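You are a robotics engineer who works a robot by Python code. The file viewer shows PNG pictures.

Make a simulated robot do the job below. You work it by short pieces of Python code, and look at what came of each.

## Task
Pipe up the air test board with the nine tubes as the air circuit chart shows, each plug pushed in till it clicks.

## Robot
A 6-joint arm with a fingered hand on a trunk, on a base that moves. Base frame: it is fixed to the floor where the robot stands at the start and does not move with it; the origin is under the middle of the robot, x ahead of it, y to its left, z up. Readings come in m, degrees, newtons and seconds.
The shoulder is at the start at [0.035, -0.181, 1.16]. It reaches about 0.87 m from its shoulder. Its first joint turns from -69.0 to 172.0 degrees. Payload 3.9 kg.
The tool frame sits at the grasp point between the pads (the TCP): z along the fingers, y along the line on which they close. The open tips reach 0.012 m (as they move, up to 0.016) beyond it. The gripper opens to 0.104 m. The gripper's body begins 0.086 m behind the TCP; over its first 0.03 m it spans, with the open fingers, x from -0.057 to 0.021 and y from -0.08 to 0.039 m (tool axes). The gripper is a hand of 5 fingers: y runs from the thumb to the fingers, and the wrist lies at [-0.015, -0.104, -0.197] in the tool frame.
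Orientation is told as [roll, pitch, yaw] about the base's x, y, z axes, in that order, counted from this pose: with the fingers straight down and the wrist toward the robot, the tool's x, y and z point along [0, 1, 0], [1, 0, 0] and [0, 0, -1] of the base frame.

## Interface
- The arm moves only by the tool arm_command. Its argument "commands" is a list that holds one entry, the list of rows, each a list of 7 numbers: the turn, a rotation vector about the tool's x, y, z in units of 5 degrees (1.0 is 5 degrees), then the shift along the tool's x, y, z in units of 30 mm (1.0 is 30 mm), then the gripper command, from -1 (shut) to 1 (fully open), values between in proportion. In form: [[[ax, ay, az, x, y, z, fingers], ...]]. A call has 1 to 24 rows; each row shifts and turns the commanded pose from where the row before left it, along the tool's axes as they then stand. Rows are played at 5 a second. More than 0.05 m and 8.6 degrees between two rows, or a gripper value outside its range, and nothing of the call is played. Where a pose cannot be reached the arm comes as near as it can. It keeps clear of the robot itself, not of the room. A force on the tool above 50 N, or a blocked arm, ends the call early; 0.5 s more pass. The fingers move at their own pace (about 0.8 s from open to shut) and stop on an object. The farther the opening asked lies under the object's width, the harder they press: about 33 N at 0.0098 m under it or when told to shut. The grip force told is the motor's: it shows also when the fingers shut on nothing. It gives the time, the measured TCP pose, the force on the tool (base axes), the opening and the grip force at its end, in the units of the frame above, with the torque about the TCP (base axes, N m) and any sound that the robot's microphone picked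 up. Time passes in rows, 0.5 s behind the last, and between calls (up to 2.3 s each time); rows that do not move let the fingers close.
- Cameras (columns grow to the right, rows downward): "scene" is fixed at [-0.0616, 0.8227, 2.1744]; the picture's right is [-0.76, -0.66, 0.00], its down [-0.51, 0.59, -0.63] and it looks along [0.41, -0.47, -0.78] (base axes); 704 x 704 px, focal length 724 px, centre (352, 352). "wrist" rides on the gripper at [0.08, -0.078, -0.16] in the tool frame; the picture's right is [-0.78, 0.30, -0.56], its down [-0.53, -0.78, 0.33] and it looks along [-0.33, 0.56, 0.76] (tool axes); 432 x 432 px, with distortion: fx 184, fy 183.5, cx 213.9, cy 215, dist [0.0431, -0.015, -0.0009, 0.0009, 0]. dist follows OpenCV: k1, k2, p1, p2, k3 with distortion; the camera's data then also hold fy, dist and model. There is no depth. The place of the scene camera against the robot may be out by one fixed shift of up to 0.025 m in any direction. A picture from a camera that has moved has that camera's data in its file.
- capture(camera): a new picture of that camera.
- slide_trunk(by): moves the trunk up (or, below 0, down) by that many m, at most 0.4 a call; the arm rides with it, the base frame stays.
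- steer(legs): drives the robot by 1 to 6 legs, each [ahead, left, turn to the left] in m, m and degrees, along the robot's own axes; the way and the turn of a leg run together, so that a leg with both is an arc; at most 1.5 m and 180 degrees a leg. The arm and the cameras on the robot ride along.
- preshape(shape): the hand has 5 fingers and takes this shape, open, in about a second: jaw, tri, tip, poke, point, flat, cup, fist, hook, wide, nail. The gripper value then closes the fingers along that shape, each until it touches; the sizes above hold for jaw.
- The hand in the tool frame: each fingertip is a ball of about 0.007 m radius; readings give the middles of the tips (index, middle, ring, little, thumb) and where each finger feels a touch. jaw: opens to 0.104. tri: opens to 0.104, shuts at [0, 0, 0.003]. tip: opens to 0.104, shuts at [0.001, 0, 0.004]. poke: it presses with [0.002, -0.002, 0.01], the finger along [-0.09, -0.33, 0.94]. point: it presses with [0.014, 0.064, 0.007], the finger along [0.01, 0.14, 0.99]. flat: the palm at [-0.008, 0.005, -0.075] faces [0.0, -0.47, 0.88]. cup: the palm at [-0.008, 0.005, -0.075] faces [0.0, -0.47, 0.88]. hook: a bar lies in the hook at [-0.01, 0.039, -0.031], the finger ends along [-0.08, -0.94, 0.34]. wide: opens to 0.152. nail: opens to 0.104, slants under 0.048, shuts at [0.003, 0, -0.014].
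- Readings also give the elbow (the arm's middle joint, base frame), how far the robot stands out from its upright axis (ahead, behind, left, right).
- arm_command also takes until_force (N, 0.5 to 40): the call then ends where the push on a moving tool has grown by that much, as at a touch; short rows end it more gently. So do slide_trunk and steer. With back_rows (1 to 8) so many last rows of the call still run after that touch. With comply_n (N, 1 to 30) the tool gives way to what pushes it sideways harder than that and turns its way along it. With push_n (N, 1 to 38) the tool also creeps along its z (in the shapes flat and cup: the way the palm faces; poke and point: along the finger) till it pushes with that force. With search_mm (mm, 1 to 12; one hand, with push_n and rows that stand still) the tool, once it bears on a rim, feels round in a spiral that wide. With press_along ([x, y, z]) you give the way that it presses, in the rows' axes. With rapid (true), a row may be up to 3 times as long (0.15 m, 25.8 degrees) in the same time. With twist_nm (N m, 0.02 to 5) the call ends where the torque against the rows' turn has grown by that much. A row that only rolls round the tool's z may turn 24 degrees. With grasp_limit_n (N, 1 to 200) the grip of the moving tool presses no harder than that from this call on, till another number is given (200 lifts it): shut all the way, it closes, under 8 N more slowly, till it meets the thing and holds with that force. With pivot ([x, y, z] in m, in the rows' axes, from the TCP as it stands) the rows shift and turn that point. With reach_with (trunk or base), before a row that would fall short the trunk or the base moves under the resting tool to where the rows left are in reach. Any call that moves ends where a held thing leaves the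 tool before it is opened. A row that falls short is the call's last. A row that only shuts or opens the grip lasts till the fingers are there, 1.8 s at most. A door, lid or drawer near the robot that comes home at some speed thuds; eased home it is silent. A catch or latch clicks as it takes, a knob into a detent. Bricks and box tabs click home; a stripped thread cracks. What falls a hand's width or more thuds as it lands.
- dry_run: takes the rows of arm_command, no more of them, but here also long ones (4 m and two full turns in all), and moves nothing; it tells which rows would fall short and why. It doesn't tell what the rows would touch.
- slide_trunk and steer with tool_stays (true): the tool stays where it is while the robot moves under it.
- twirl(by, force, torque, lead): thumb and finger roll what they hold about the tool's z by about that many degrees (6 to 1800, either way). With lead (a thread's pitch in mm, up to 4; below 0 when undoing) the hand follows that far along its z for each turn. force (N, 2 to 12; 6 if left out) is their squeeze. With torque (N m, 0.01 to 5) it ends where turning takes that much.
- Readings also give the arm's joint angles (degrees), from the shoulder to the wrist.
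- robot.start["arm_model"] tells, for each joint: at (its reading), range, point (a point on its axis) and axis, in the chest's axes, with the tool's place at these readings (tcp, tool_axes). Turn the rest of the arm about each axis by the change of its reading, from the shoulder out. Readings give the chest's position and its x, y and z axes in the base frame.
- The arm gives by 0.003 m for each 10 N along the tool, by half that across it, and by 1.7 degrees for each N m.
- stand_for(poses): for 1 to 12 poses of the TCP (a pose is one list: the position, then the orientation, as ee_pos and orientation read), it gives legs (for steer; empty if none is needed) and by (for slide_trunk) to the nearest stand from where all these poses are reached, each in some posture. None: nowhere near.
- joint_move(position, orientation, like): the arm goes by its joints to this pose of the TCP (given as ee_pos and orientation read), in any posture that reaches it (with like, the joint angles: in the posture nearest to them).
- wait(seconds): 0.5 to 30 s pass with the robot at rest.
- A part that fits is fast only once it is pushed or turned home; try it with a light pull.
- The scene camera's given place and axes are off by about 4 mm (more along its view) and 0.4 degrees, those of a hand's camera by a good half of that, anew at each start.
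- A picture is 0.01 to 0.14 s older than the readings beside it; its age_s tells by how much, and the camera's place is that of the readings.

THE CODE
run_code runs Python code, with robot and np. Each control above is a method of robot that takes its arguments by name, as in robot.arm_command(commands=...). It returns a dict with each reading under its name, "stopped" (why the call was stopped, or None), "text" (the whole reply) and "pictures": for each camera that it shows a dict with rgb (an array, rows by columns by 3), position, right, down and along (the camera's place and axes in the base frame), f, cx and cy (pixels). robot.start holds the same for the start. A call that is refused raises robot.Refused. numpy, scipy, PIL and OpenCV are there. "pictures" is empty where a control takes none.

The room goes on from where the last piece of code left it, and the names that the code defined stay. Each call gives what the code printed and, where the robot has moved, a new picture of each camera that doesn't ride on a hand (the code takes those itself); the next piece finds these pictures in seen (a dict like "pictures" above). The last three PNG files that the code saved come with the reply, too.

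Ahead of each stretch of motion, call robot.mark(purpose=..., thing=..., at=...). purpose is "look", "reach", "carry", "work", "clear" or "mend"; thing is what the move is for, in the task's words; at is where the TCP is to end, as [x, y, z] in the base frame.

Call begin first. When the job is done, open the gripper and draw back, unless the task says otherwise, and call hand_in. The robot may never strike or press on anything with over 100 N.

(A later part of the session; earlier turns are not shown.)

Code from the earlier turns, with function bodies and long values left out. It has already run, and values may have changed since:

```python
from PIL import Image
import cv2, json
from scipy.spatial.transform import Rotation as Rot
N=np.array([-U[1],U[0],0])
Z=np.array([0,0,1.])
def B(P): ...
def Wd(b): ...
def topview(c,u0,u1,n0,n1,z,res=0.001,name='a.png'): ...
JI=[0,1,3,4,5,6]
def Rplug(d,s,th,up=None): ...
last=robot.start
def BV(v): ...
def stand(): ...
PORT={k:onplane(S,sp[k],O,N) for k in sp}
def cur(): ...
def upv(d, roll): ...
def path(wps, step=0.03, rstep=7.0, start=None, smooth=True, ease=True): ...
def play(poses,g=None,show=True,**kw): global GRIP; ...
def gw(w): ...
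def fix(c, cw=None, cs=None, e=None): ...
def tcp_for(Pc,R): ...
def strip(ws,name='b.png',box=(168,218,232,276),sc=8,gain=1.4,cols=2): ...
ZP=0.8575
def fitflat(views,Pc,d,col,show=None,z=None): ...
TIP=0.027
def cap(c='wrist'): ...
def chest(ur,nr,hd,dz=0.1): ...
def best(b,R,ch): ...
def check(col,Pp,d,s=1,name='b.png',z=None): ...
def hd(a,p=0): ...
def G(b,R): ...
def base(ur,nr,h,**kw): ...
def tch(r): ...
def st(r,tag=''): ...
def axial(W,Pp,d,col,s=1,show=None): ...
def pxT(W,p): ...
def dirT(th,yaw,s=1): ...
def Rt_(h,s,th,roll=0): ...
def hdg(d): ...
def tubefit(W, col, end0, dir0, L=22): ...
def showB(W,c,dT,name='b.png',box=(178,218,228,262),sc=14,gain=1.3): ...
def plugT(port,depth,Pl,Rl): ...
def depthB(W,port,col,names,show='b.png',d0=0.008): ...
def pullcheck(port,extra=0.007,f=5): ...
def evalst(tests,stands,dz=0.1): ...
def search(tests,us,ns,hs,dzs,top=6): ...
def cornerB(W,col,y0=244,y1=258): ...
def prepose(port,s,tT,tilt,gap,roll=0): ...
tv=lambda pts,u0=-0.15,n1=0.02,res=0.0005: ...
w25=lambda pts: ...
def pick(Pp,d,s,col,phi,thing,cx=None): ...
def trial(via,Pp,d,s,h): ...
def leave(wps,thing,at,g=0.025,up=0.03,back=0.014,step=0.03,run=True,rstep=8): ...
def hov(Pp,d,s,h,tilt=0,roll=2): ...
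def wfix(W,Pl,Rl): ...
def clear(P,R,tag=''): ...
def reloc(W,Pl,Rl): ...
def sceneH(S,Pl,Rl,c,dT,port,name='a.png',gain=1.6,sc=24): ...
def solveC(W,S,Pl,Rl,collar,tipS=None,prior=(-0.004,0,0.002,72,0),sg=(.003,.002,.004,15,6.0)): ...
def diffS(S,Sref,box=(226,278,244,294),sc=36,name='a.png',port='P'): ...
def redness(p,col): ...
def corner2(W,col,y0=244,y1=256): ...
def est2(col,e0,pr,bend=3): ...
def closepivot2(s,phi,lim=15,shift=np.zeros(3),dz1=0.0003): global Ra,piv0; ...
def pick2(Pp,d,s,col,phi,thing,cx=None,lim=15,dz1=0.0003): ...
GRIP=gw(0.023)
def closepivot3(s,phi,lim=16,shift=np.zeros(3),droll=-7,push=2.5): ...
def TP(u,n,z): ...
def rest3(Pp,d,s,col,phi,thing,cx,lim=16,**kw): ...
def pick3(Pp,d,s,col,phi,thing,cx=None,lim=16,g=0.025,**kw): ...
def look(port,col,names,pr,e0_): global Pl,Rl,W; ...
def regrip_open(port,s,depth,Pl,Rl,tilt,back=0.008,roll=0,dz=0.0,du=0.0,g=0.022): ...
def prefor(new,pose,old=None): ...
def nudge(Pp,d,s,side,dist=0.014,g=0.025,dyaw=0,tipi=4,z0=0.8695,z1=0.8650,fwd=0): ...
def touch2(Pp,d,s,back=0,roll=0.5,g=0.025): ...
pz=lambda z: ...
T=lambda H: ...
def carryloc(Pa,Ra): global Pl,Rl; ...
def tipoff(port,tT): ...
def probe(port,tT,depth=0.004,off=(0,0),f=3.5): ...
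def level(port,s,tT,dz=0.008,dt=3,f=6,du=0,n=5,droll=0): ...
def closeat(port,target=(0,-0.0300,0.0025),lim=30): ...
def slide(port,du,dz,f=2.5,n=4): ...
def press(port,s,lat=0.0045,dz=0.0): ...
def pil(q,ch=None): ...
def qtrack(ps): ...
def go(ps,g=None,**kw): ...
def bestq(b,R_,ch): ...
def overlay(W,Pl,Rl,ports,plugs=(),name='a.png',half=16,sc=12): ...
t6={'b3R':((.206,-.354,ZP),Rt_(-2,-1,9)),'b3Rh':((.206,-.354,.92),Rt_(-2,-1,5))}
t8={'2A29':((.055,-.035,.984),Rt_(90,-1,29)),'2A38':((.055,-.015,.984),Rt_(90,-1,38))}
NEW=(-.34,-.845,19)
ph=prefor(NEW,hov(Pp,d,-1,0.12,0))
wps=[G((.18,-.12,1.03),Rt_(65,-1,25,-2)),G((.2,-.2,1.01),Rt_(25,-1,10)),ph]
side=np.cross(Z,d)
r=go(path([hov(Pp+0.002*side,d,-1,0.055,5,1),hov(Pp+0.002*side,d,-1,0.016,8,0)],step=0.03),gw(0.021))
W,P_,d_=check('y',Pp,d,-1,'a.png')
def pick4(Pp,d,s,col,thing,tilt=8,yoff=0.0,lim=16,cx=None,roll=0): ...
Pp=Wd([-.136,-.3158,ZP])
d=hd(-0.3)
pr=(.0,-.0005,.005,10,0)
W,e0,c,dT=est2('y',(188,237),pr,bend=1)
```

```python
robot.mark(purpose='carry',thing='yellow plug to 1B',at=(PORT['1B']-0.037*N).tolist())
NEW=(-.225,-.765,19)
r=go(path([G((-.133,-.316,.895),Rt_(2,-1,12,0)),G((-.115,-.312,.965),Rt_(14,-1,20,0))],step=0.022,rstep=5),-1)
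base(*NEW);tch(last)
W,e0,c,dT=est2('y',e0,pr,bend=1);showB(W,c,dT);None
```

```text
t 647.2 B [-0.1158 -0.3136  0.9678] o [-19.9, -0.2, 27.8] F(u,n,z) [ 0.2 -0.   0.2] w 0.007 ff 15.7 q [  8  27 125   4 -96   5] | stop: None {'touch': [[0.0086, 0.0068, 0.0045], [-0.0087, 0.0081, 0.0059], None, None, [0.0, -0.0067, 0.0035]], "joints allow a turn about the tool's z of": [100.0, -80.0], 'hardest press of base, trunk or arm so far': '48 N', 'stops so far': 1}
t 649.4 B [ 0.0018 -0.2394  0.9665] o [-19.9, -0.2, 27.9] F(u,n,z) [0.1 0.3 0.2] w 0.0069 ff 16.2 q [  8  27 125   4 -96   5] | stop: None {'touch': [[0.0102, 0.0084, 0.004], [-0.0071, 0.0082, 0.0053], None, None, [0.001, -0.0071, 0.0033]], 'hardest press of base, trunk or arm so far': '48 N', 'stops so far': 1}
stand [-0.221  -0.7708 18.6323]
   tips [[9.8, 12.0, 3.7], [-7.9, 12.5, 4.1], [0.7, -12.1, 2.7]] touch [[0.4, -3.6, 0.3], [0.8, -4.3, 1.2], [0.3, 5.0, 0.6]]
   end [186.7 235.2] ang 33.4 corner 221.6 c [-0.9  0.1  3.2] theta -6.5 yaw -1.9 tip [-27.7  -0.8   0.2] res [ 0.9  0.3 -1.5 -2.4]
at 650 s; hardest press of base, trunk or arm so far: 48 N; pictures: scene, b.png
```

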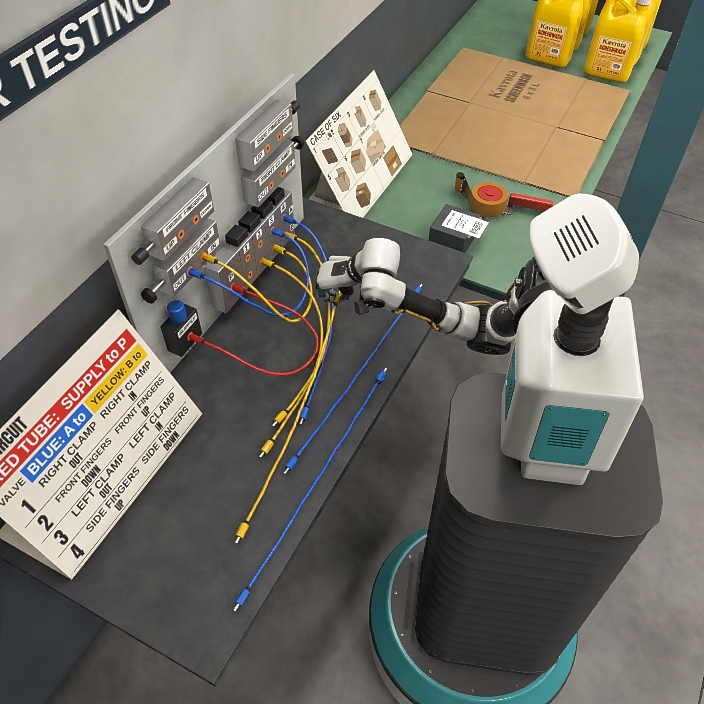

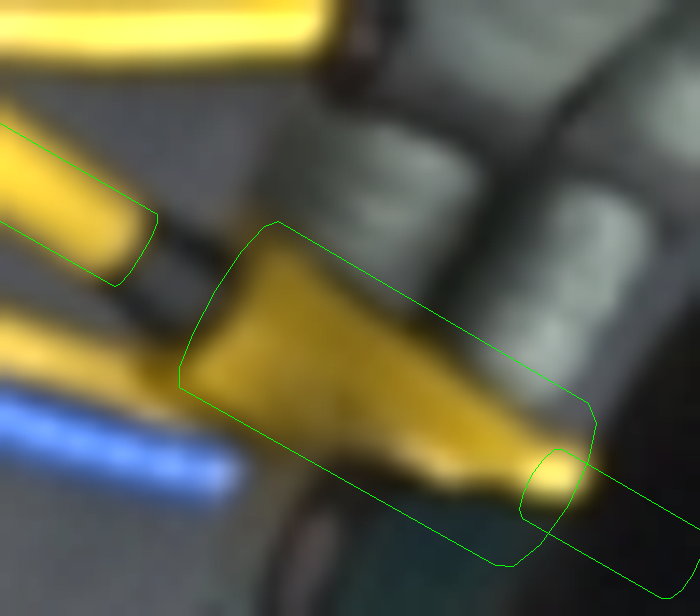

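```python
c=np.array([.0004,-.0007,.0058]);dT=dirT(12,0.5,-1);tT=c+TIP*dT
pre=prepose('1B',-1,tT,28,0.009,0)
wps=[G((.012,-.175,.975),Rt_(42,-1,22,0)),G((.008,-.105,.958),Rt_(74,-1,26,0)),(pre[0]-0.02*N+0.004*Z,pre[1]),pre]
ps=path(wps,step=0.025,rstep=6);tr=qtrack(ps);print(len(ps),[t[2:] for t in tr])
r=go(ps,-1);tch(r)
pr=(.0003,-.0007,.0058,13,0.5);L1=['LC_IN','FF_UP','FF_DOWN']
Image.fromarray(cv2.resize(cap()['rgb'],None,fx=2,fy=2,interpolation=cv2.INTER_CUBIC)).save('a.png')
e0,c,dT=look('1B','y',['1A','2A'],pr,e0);showB(W,c,dT);None
```

```text
15 [(19, 0.271), (20, 0.258), (22, 0.25), (24, 0.246), (27, 0.246), (30, 0.249), (33, 0.255), (37, 0.264), (39, 0.276), (40, 0.289), (40, 0.305), (38, 0.323), (36, 0.34), (34, 0.352), (29, 0.356)]
t 653.3 B [-0.0022 -0.035   0.927 ] o [-27.8, -0.1, 103.8] F(u,n,z) [ 0.2 -1.5  0.7] w 0.0069 ff 16.4 q [ 48  33  55  60 -80 -97] | stop: None {'touch': [[0.01, 0.008, 0.0042], [-0.0076, 0.0071, 0.0071], None, None, [0.0011, -0.0057, 0.004]], "joints allow a turn about the tool's z of": [220.0, -20.0], 'hardest press of base, trunk or arm so far': '48 N', 'stops so far': 1}
   tips [[10.1, 13.1, 5.0], [-8.1, 9.6, 2.8], [0.6, -10.9, 2.8]] touch [[-0.1, -5.1, -0.8], [0.5, -2.5, 4.3], [0.5, 5.2, 1.2]]
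   end [188.7 234.4] ang 45.2 corner 213.2 c [ 1.9 -1.1  6.9] theta 23.0 yaw -0.2 tip [-23.   -1.2  17.5] res [ 0.3 -0.1 -0.7  0.7]

      tip-port [-0.5 -6.3 -7.7] dir [0.   1.   0.08] tcp [ -1.6 -34.8  -2.9]
at 653 s; hardest press of base, trunk or arm so far: 48 N; pictures: scene, a.png, b.png
```

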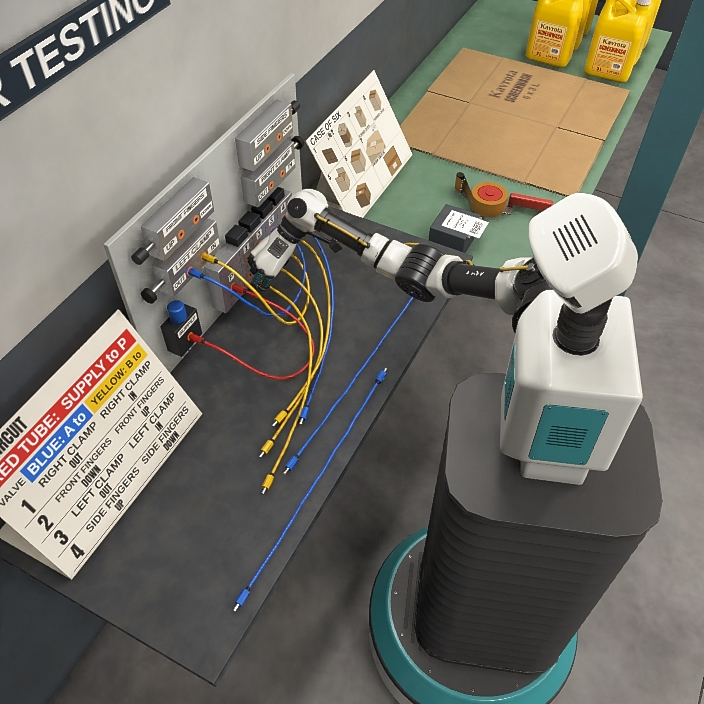

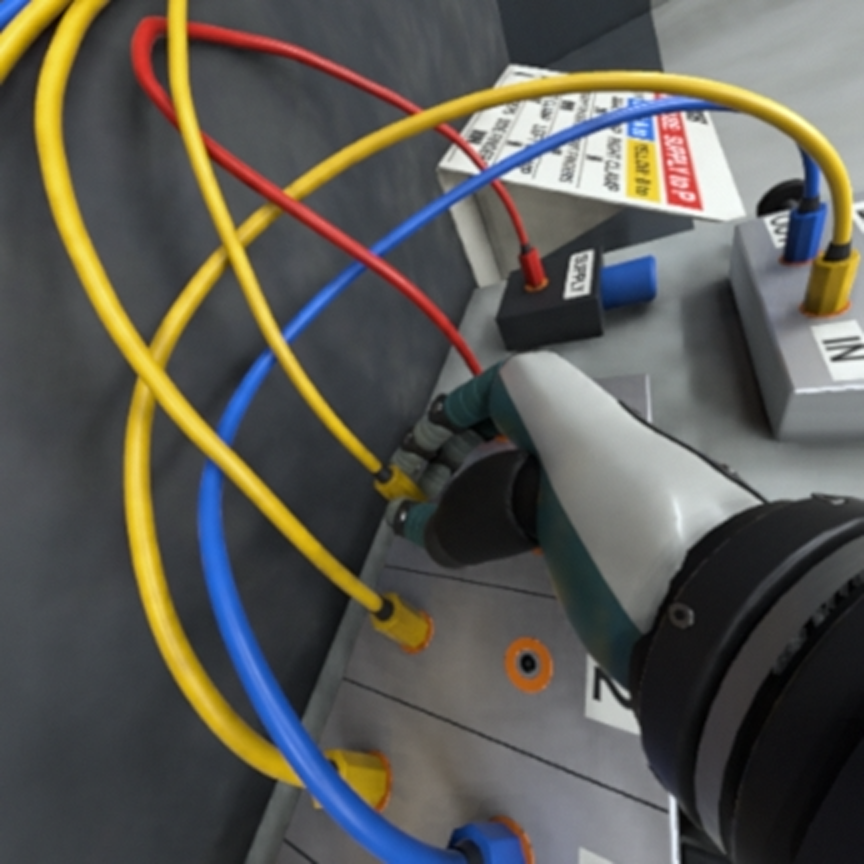

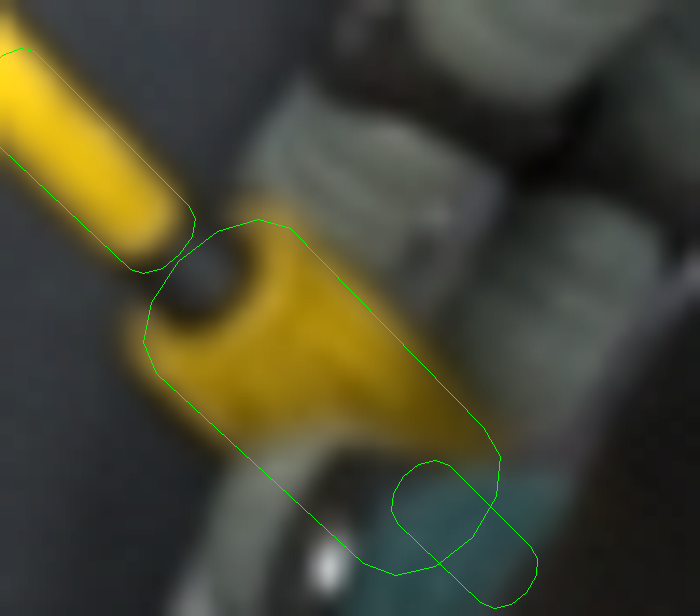

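```python
tT=c+TIP*dT
robot.mark(purpose='work',thing='yellow plug into 1B',at=(PORT['1B']-0.017*N).tolist())
r=probe('1B',tT,0.004,(0.0003,0.0003),f=4)
pr=(.0012,-.0009,.0066,23,0)
e0,c,dT=look('1B','y',['2A'],pr,e0);showB(W,c,dT);None
```

```text
probe z 0.9345 w 8.0 ff 16.2 F [ 0.3 -1.8 -1.7]  
   tips [[10.2, 12.4, 4.3], [-9.3, 11.1, 2.9], [0.6, -10.9, 2.8]] touch [[-0.4, -4.0, -1.3], [1.5, -3.6, 4.9], [-0.2, 5.2, 0.1]]
   tip-port [ 1.2  2.7 -0.2]
   tcp-port [ -0.6 -25.9   6.7] M_port [ 0.07 -0.   -0.  ] o [-27.8, 0.0, 103.8] t 655.0 heard None
   end [190.  234.2] ang 45.1 corner 212.9 c [ 1.8 -0.9  6.9] theta 26.6 yaw -0.1 tip [-22.3  -0.9  19. ] res [0.  0.1 0.2 0.3]

      tip-port [ 0.6  2.8 -1.7] dir [0.   1.   0.02] tcp [ -0.4 -25.9   4.7]
at 655 s; hardest press of base, trunk or arm so far: 48 N; pictures: scene, b.png
```

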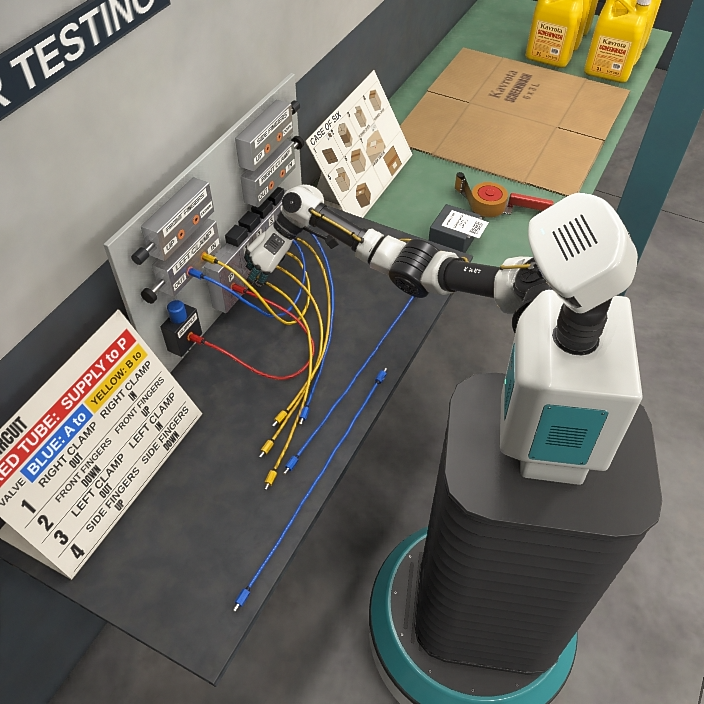

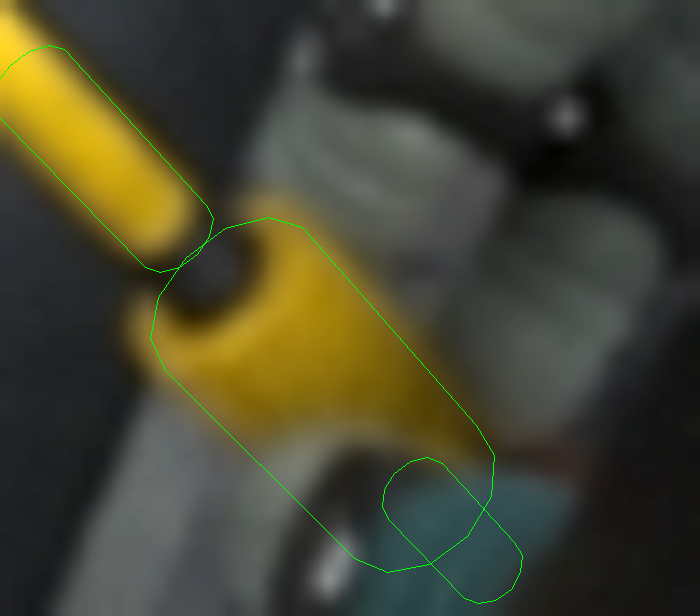

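```python
r=level('1B',-1,None,0.003,6,10,du=0.0,n=7)
W=cap();Pl,Rl=depthB(W,'1B','y',['2A'],d0=0.006);print(BV(Pl-PORT['1B'])*1000)
```

```text
level z 0.9376 w 5.9 ff 15.7 F [ 0.3 -6.6 -1.4]  
   tips [[7.8, 14.1, 5.2], [-8.2, 10.7, 4.6], [0.6, -9.8, 2.1]] touch [[0.0, -5.8, -1.2], [3.3, -2.8, 5.9], [-0.1, 4.8, 1.1]]
   tcp-port [  0.2 -20.8   9.8] M_port [ 0.01  0.   -0.01] o [-33.6, 0.2, 103.9] t 656.6 heard None

collar end [192.7 232.6] ang 53.9 pred ang 53.1 [(4.0, [189.7, 231.0]), (7.0, [191.0, 232.8]), (10.0, [192.3, 234.5]), (13.0, [193.6, 236.1])]
[ -0.2363 -20.728    7.7047]
at 657 s; hardest press of base, trunk or arm so far: 48 N; pictures: scene, b.png
```

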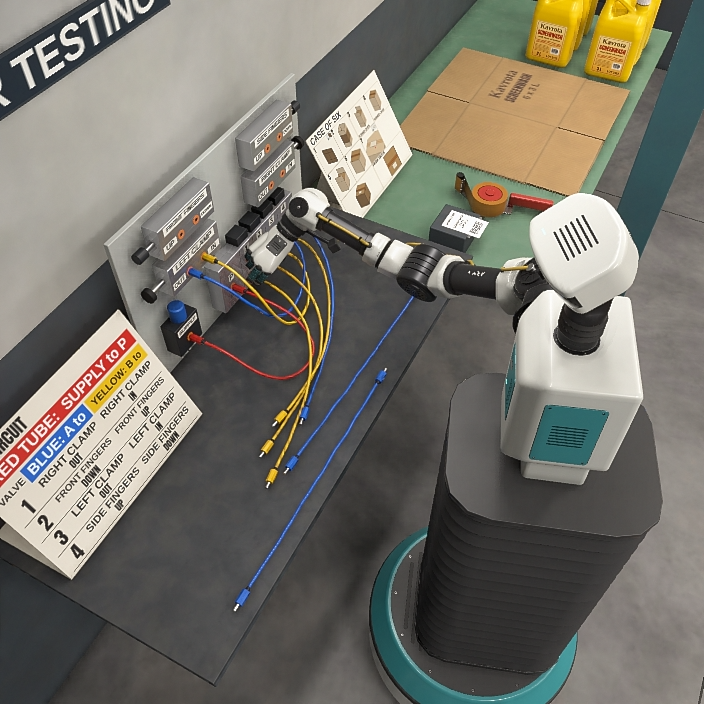

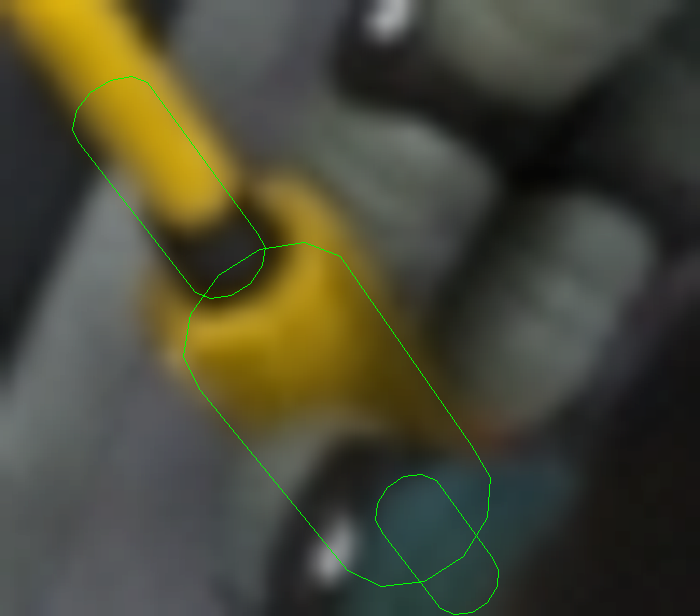

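```python
def finishB(port,col,names,roll=0,tu=0.0008):
    global W,Pl,Rl
    r=regrip_open(port,-1,0.007,Pl,Rl,38,back=0.0062,roll=roll,dz=-0.001,du=tu)
    W=cap();Pl,Rl=depthB(W,port,col,names,show='a.png');print(BV(Pl-PORT[port])*1000)
    c,dT=plugT(port,0.007,Pl,Rl);p=pxT(W,[c-0.0222*dT,c-0.036*dT]);e=tubefit(W,col,p[0],p[1]-p[0])
    assert np.linalg.norm(e[0]-p[0])<3.5,'plug not where expected'
    r=closeat(port,(tu,-0.0298,0.0025))
    r=press(port,-1)
    W=cap();Pl,Rl=depthB(W,port,col,names);print(BV(Pl-PORT[port])*1000);return r
r=finishB('1B','y',['2A'])
```

```text
regrip z 0.9318 w 21.4 ff 0.2 F [-0.6  0.5 -0.4]  
   tips [[9.1, 17.7, 4.2], [-7.7, 18.4, 3.7], [0.0, -18.9, 3.2]] touch [None, None, None]
   tcp-port [ -0.9 -28.8   4. ] M_port [ 0.01 -0.   -0.02] o [-38.3, -0.3, 103.9] t 658.5 heard None

collar end [201.5 237.5] ang 57.5 pred ang 59.7 [(4.0, [199.0, 235.5]), (7.0, [200.0, 237.1]), (10.0, [201.0, 238.7]), (13.0, [201.9, 240.3])]
[  0.4891 -28.8975   2.6019]
close z 0.9334 w 7.4 ff 30.2 F [0.4 2.9 3.7]  
   tips [[11.1, 11.0, 3.4], [-4.9, 11.2, 2.3], [1.4, -10.8, 3.0]] touch [[-1.4, -4.8, 0.3], [1.2, -3.2, 3.3], [-0.3, 3.8, 0.0]]
   tcp-port [  1.4 -27.9   5.6] M_port [-0.03 -0.   -0.04] o [-38.6, -0.3, 103.9] t 660.0 heard None
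home z 0.9335 w 8.5 ff 30.1 F [ -4.9 -18.6   4.3]  snap
   tips [[9.5, 13.2, 4.1], [-5.8, 13.2, 3.1], [2.6, -9.4, 1.7]] touch [[-0.3, -3.0, -1.3], [3.2, -4.7, 3.4], [1.0, 4.9, 1.5]]
   tcp-port [  3.  -19.2   5.7] M_port [0.01 0.   0.  ] o [-37.7, -0.4, 104.4] t 661.9 heard snap

collar end [198.  235.6] ang 54.2 pred ang 59.5 [(4.0, [194.7, 228.0]), (7.0, [195.8, 229.8]), (10.0, [196.8, 231.6]), (13.0, [197.9, 233.3])]
[  2.4053 -19.4144   4.3552]
at 662 s; hardest press of base, trunk or arm so far: 48 N; pictures: scene, a.png, b.png
```

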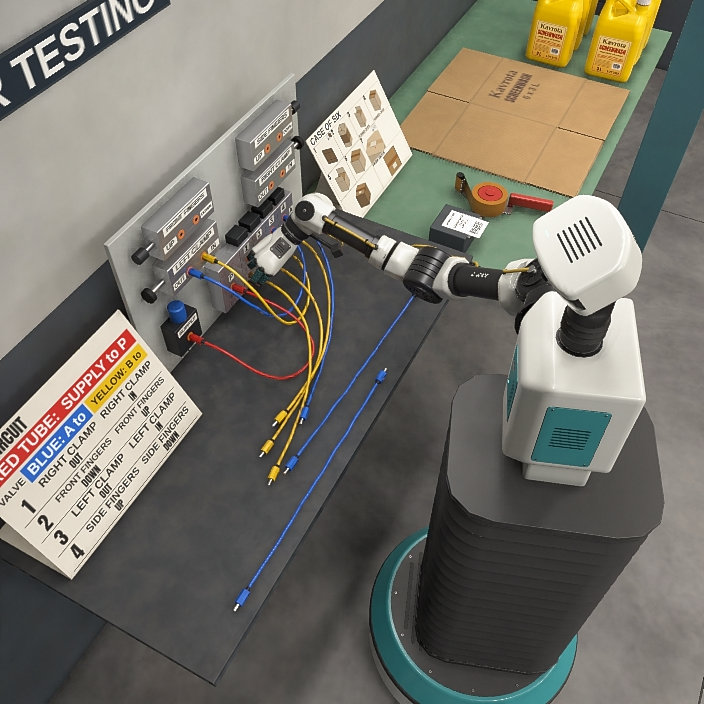

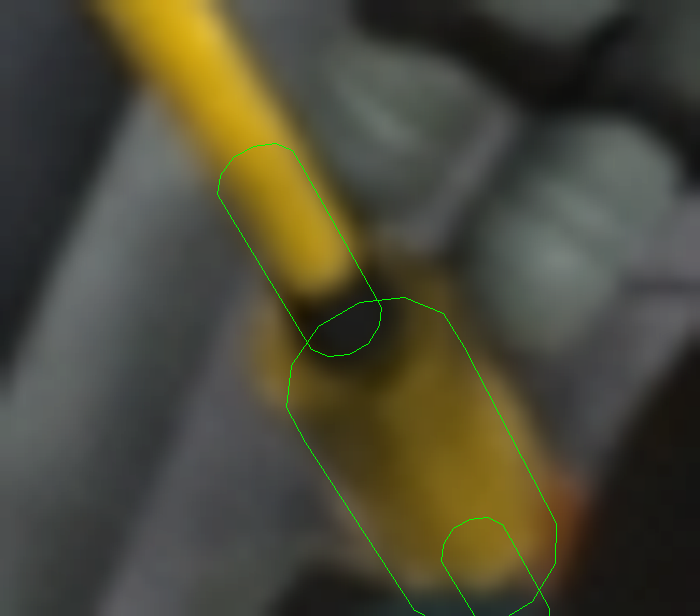

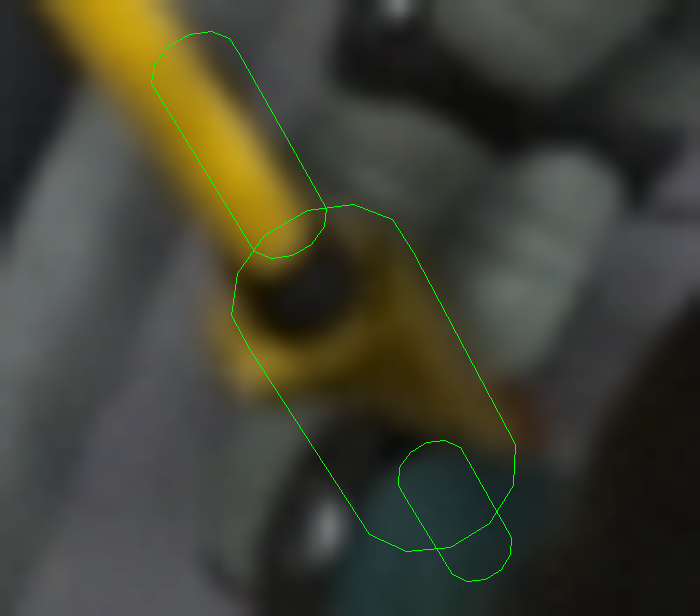

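```python
r=pullcheck('1B',extra=0.006)
S=cap('scene');topview(fix(S),-0.8,0.36,-0.45,0.05,ZP,0.001,'a.png')
t9={**t6,**t8,'m1':((.16,-.26,.96),Rt_(25,-1,15)),'m2':((.09,-.14,1.0),Rt_(65,-1,24))}
o=search(t9,[-.16,-.2,-.24,-.28,-.32],[-.70,-.72,-.74],[-12,-8,-4,0,4],[0.1],top=10)
```

```text
pull z 0.9336 w 8.4 ff 29.5 F [1.1 8.2 2. ]  
   tips [[8.1, 12.7, 3.9], [-5.1, 11.9, 3.0], [1.0, -10.1, 1.4]] touch [[-1.3, -4.4, 0.1], [1.3, -2.7, 2.6], [0.9, 5.4, 1.3]]
   tcp-port [  1.  -22.6   5.8] M_port [-0.03 -0.01  0.  ] o [-38.7, 0.0, 103.5] t 663.0 heard None
['b3R', 'b3Rh', '2A29', '2A38', 'm1', 'm2']
(np.float64(8.7), -0.16, -0.7, -12, 0.1, [18, 10, 8, 8, 15, 9])
(7.1, -0.2, -0.7, -12, 0.1, [21, 7, 7, 12, 18, 14])
(2.2, -0.16, -0.72, -8, 0.1, [19, 2, 10, 12, 17, 14])
at 663 s; hardest press of base, trunk or arm so far: 48 N; pictures: scene, a.png
```

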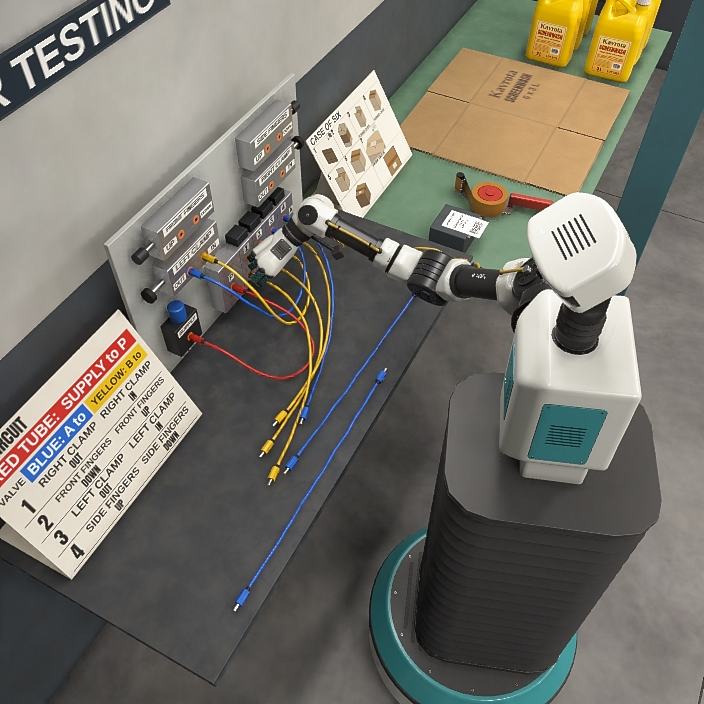

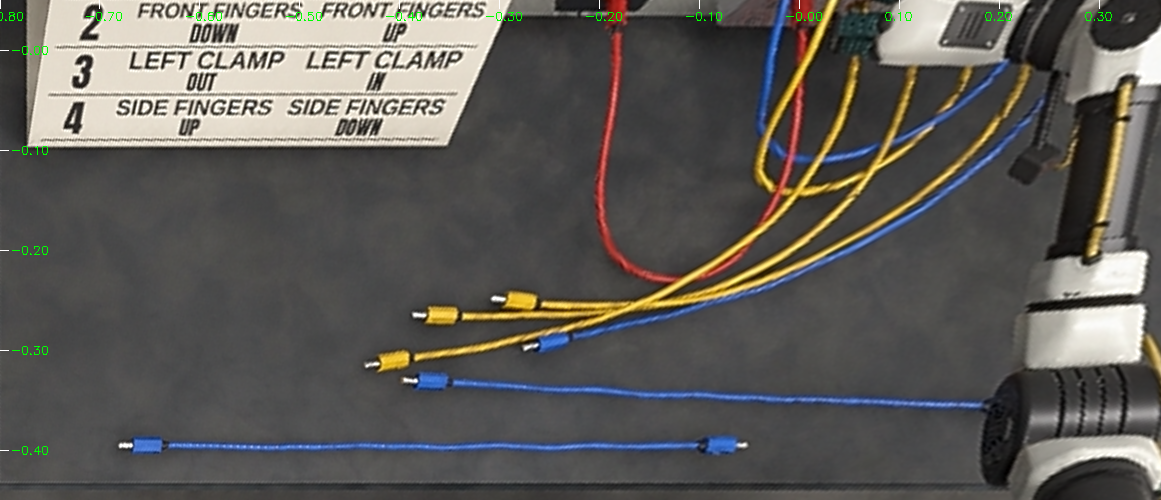

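```python
def legclear(q,new,old=None):
    old=stand() if old is None else old
    return [round(pil(q,chest(*(old+(np.array(new)-old)*a)))[0],3) for a in (0,.25,.5,.75,1)]
def qend(ps):
    q=np.array(last['joint angles'],float);q[JI]=qtrack(ps)[-1][0];return q
NEW=(-.27,-.78,-11)
Pp=Wd([.205,-.3545,ZP]);d=hd(-2)
ph=prefor(NEW,hov(Pp,d,-1,0.145,6));print(B(ph[0]))
wps=[G((-.003,-.09,1.0),Rt_(75,-1,27,0)),ph]
cl=legclear(qend(path(wps)),NEW);print(cl);evalst(t6,[NEW]);print(pil(best(*t6['b3R'],chest(*NEW))[1],chest(*NEW)))
assert min(cl)>0.14
r=leave(wps,'blue tube, right plug',Pp)
if r and not r['stopped']:
    base(*NEW);print(B(cur()[0]),pil(last['joint angles']))
    W=cap();Pp,d=fitflat([W],Pp,d,'b',show='a.png');print(B(Pp),hdg(d))
```

```text
[-0.0192 -0.1654  1.0065]
[0.31, 0.268, 0.225, 0.191, 0.171]
(-0.27, -0.78, -11) {'b3R': (44, [27, 97, -70]), 'b3Rh': (36, [33, 103, -78])}
(0.2147335493218861, array([ 0.073 , -0.7406,  0.982 ]))
13 rows; margins [38, 39, 43, 41, 39, 35, 35, 34, 32, 30, 27, 23, 21] q2 min 35 err 0.1
t 666.0 B [-0.0193 -0.166   1.0092] o [-5.6, 2.3, 41.7] F(u,n,z) [-0.3 -0.7  0.2] w 0.0255 ff 0.1 q [ 25  37 110  37 -94   1] | stop: None {"joints allow a turn about the tool's z of": [100.0, -60.0], 'hardest press of base, trunk or arm so far': '48 N', 'stops so far': 1}
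t 667.9 B [ 0.204  -0.3538  1.0086] o [-5.7, 2.3, 12.1] F(u,n,z) [ 0.1 -0.5  0.3] w 0.0255 ff 0.1 q [ 25  37 110  37 -94   1] | stop: None {'hardest press of base, trunk or arm so far': '48 N', 'stops so far': 1}
stand [ -0.2713  -0.7814 -10.3677]
[ 0.204  -0.3538  1.0086] (0.1772904510388452, array([ 0.1299, -0.6999,  1.033 ]))
[ 0.2039 -0.3567  0.8575] -3.474227564180958
at 668 s; hardest press of base, trunk or arm so far: 48 N; pictures: scene, a.png
```

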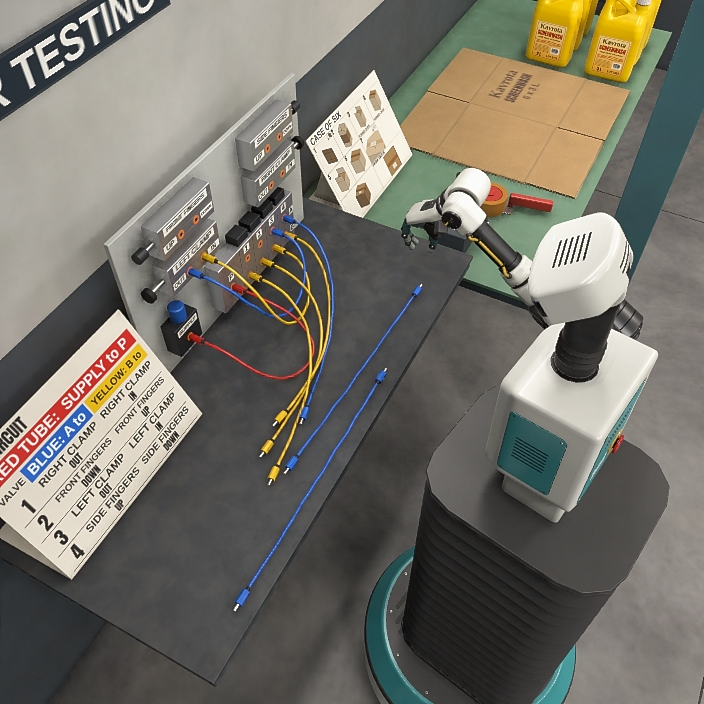

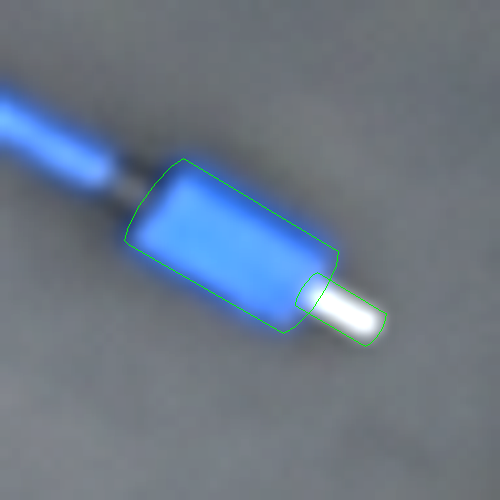

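```python
r=go(path([hov(Pp,d,-1,0.06,7,1),hov(Pp,d,-1,0.016,8,0)],step=0.03),gw(0.025))
W,P_,d_=check('b',Pp,d,-1,'c.png');print(B(P_),hdg(d_))
assert np.linalg.norm(P_-Pp)<0.005
Pp=(P_+0.0012*d_);d=hd((hdg(d)+hdg(d_))/2)
Ws=pick4(Pp,d,-1,'b','blue tube, right plug',tilt=8)
pr=(.0,-.0005,.005,10,0)
W,e0,c,dT=est2('b',(188,237),pr,bend=1);showB(W,c,dT,'c.png');None
```

```text
t 669.5 B [ 0.2039 -0.3561  0.8782] o [-7.9, -0.1, 10.3] F(u,n,z) [-0.8 -0.4 -0.2] w 0.0255 ff 0.0 q [ 12  29 102  25 -74  -4] | stop: None {"joints allow a turn about the tool's z of": [140.0, -90.0], 'hardest press of base, trunk or arm so far': '48 N', 'stops so far': 1}
   plug vs pinch: fwd -0.0038 y 0.0008 up -0.0172 yaw -0.1
[ 0.2038 -0.3572  0.8575] -3.631431646776683
touch z 0.8637 w 23.9 ff 0.0 F [-0.2 -0.4  1. ] stopped in row 4: the force on the tool changed by 
   tips [[8.3, 20.1, 3.9], [-8.4, 18.7, 3.7], [0.1, -21.1, 3.4]] touch [[4.3, -0.3, 8.8], None, None]
   in hand c [ 4.  -0.4  5. ] theta 7.9 yaw 0.1 world pitch -0.0
close z 0.8647 w 9.1 ff 5.3 F [0.4 1.  4.1]  
   tips [[10.0, 11.4, 4.1], [-7.9, 12.2, 4.3], [0.9, -14.5, 2.7]] touch [[1.1, -2.3, 4.7], [-0.5, -5.0, 0.7], [-0.6, 6.4, 0.8]]
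firm z 0.8669 w 7.7 ff 16.0 F [ 0.1 -0.  -0.2]  
   tips [[7.7, 11.0, 4.9], [-8.4, 11.0, 4.1], [0.4, -13.4, 3.4]] touch [[0.3, -3.9, -0.3], [-1.0, -4.8, 1.3], [-0.6, 5.4, -0.9]]
   end [187.7 236.5] ang 33.9 corner 216.9 c [-0.2 -1.1  5.7] theta 11.6 yaw 2.3 tip [-26.6  -0.   11.1] res [ 0.  -0.5 -0.2  0.3]
at 673 s; hardest press of base, trunk or arm so far: 48 N; pictures: scene, a.png, b.png, c.png
```

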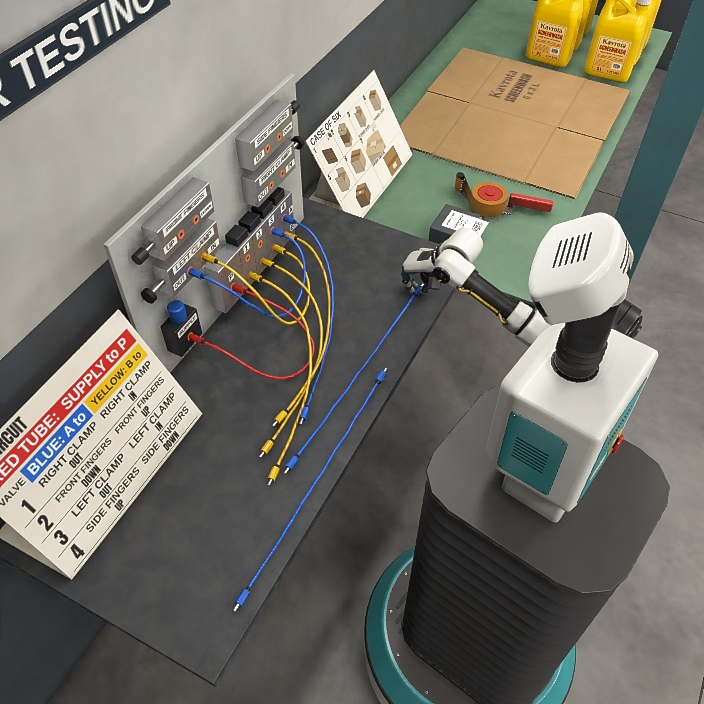

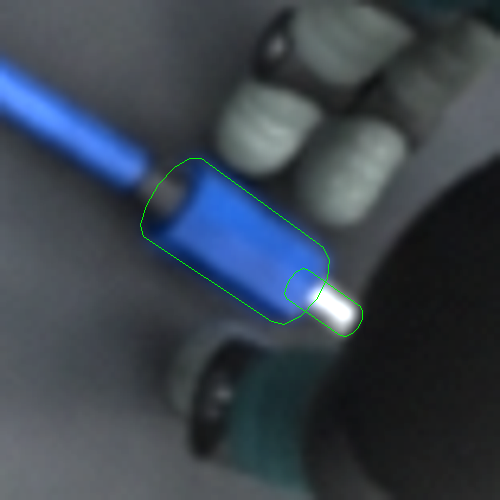

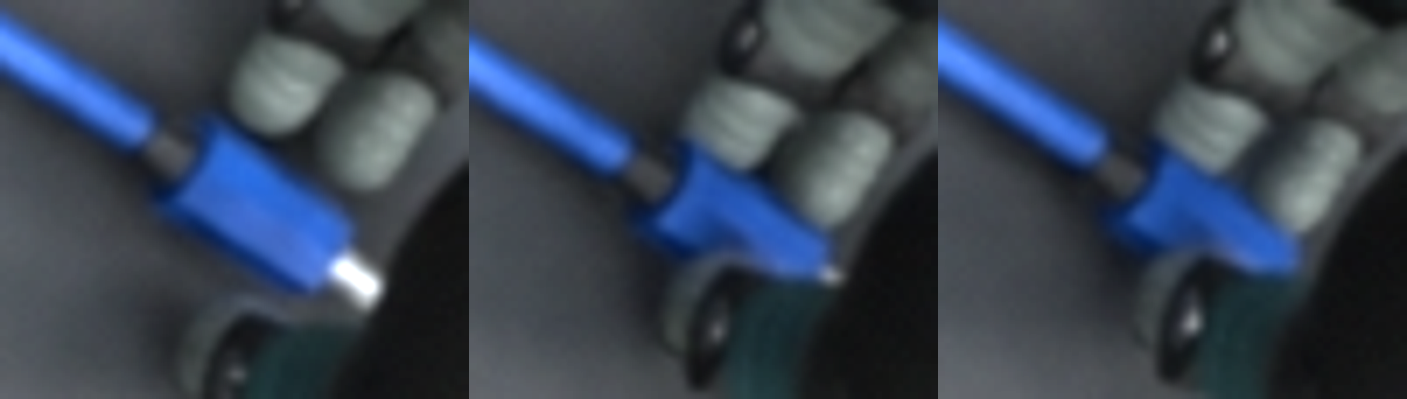

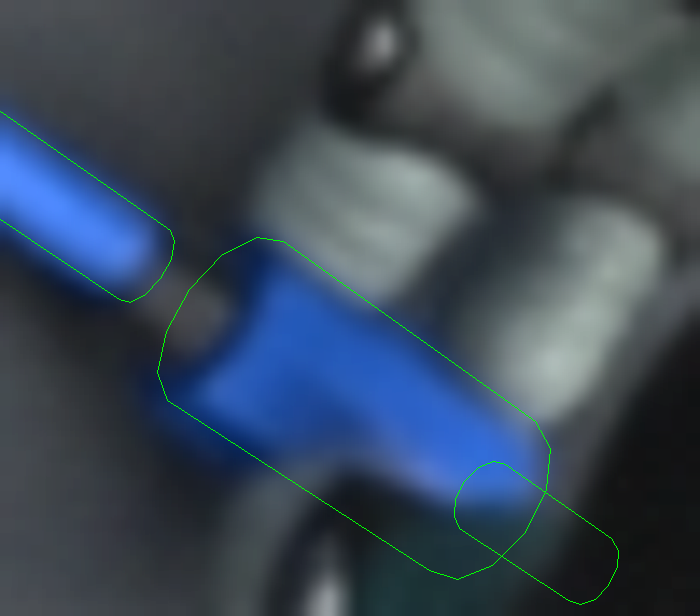

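```python
robot.mark(purpose='carry',thing='blue plug to 2A',at=(PORT['2A']-0.037*N).tolist())
NEW=(-.2,-.72,5)
ps=path([G((.203,-.355,.90),Rt_(0,-1,13,0)),G((.19,-.345,1.0),Rt_(12,-1,22,0))],step=0.025,rstep=5)
cl=legclear(qend(ps),NEW);print(cl);assert min(cl)>0.13
r=go(ps,-1);base(*NEW);tch(last)
assert last['grip_width']>0.005
dT=dirT(15,0.5,-1);tT=c+TIP*dT
pre=prepose('2A',-1,tT,28,0.009,0)
wps=[G((.10,-.14,1.005),Rt_(52,-1,24,0)),G((.066,-.09,.995),Rt_(78,-1,27,0)),(pre[0]-0.018*N+0.002*Z,pre[1]),pre]
ps=path(wps,step=0.025,rstep=6);tr=qtrack(ps);print(len(ps),[t[2:] for t in tr])
r=go(ps,-1);tch(r)
pr=(.0,-.0007,.0058,15,0.5)
Image.fromarray(cv2.resize(cap()['rgb'],None,fx=2,fy=2,interpolation=cv2.INTER_CUBIC)).save('a.png')
e0,c,dT=look('2A','b',['FF_UP','FF_DOWN','1A'],pr,e0);showB(W,c,dT);None
```

```text
[0.212, 0.213, 0.223, 0.24, 0.262]
t 675.2 B [ 0.1881 -0.3446  1.005 ] o [-22.0, -0.1, 25.7] F(u,n,z) [ 0.1 -0.1  0.7] w 0.0068 ff 16.1 q [ 22  30 115  25 -90 -19] | stop: None {'touch': [[0.0088, 0.0074, 0.0042], [-0.0086, 0.0063, 0.0056], None, None, [0.0005, -0.0086, 0.0025]], "joints allow a turn about the tool's z of": [140.0, -50.0], 'hardest press of base, trunk or arm so far': '48 N', 'stops so far': 1}
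t 677.1 B [ 0.131  -0.1758  1.0045] o [-22.0, 0.0, 41.2] F(u,n,z) [ 0.4 -0.1 -0.5] w 0.0067 ff 16.6 q [ 22  30 115  25 -90 -19] | stop: None {'touch': [[0.0096, 0.0059, 0.0042], [-0.0092, 0.0076, 0.005], None, None, [-0.0001, -0.0076, 0.002]], 'hardest press of base, trunk or arm so far': '48 N', 'stops so far': 1}
stand [-0.2026 -0.715   4.7323]
   tips [[8.6, 11.0, 4.6], [-8.4, 11.0, 4.1], [0.4, -13.4, 3.4]] touch [[1.0, -5.1, -0.4], [-0.8, -3.4, 0.9], [-0.5, 5.8, -1.4]]
13 [(26, 0.261), (27, 0.265), (27, 0.269), (27, 0.274), (27, 0.281), (27, 0.287), (27, 0.295), (26, 0.301), (25, 0.308), (23, 0.315), (22, 0.32), (22, 0.325), (23, 0.326)]
t 680.2 B [ 0.0542 -0.0376  0.9827] o [-27.9, -0.1, 103.7] F(u,n,z) [1.  0.3 0.2] w 0.0067 ff 16.0 q [ 53  21  63  54 -91 -95] | stop: None {'touch': [[0.0089, 0.0051, 0.0042], [-0.009, 0.0057, 0.0063], None, None, [-0.0002, -0.008, 0.0037]], "joints allow a turn about the tool's z of": [240.0, -40.0], 'hardest press of base, trunk or arm so far': '48 N', 'stops so far': 1}
   tips [[9.8, 10.8, 5.5], [-9.2, 10.4, 2.9], [0.4, -13.4, 3.4]] touch [[-0.9, -5.7, -1.3], [0.2, -4.7, 3.4], [-0.6, 5.4, 0.3]]
   end [188.2 237.9] ang 34.6 corner 214.6 c [ 0.3 -1.8  7.2] theta 20.0 yaw 5.0 tip [-25.    0.6  16.3] res [ 0.1 -0.7  0.1  0.7]

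      tip-port [ -2.6 -11.5  -8.8] dir [-0.09  0.99  0.14] tcp [ -2.1 -41.3  -6.1]
at 680 s; hardest press of base, trunk or arm so far: 48 N; pictures: scene, a.png, b.png
```

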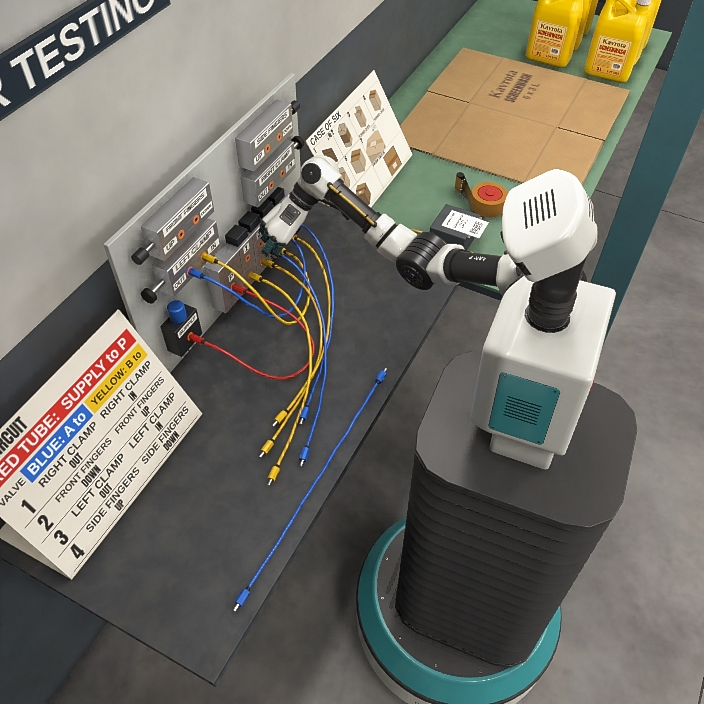

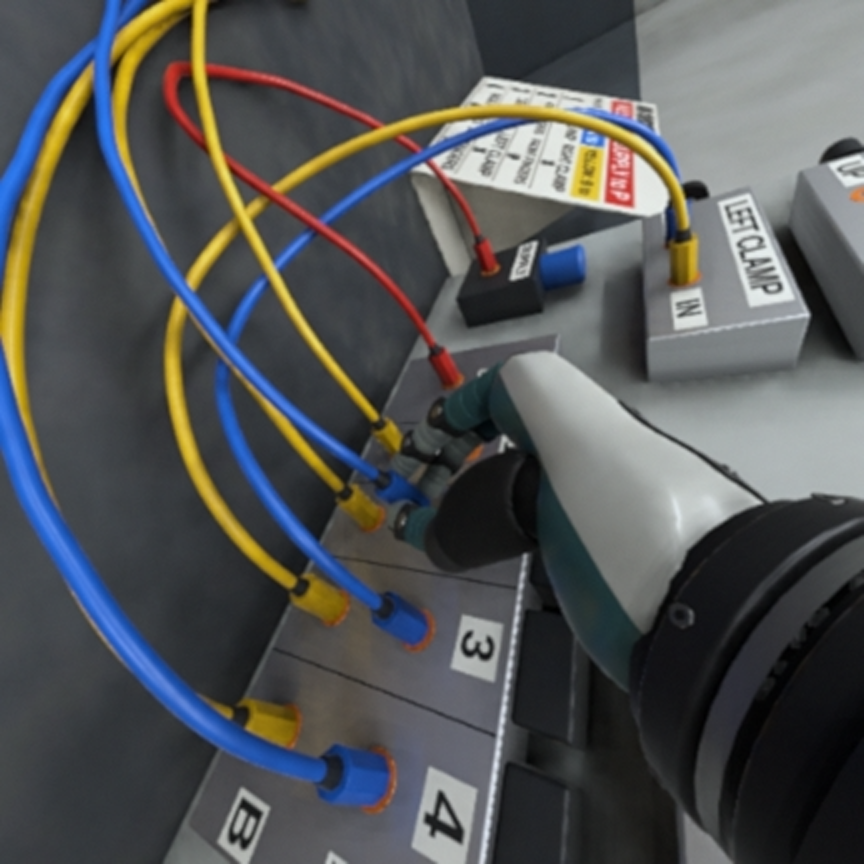

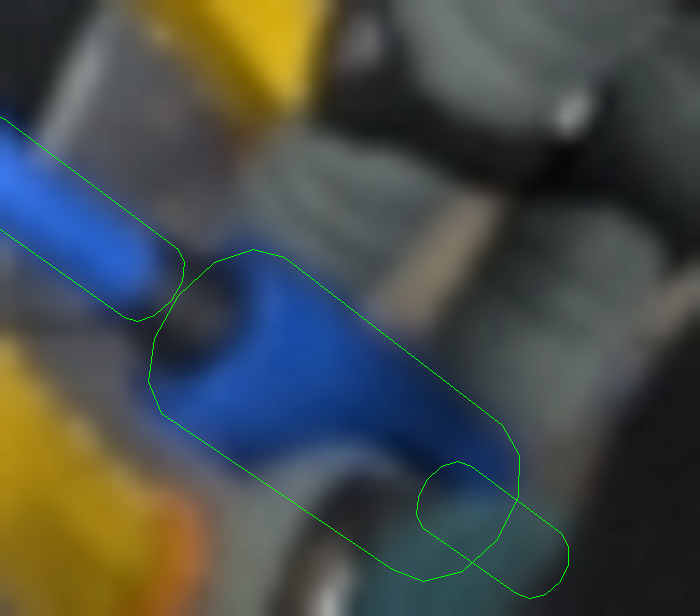

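```python
overlay(W,*cur(),['3A','4A','2B','3B'],['3A','4A','2B','3B'],'a.png',half=20,sc=9)
```

```text
at 680 s; hardest press of base, trunk or arm so far: 48 N; pictures: a.png
```

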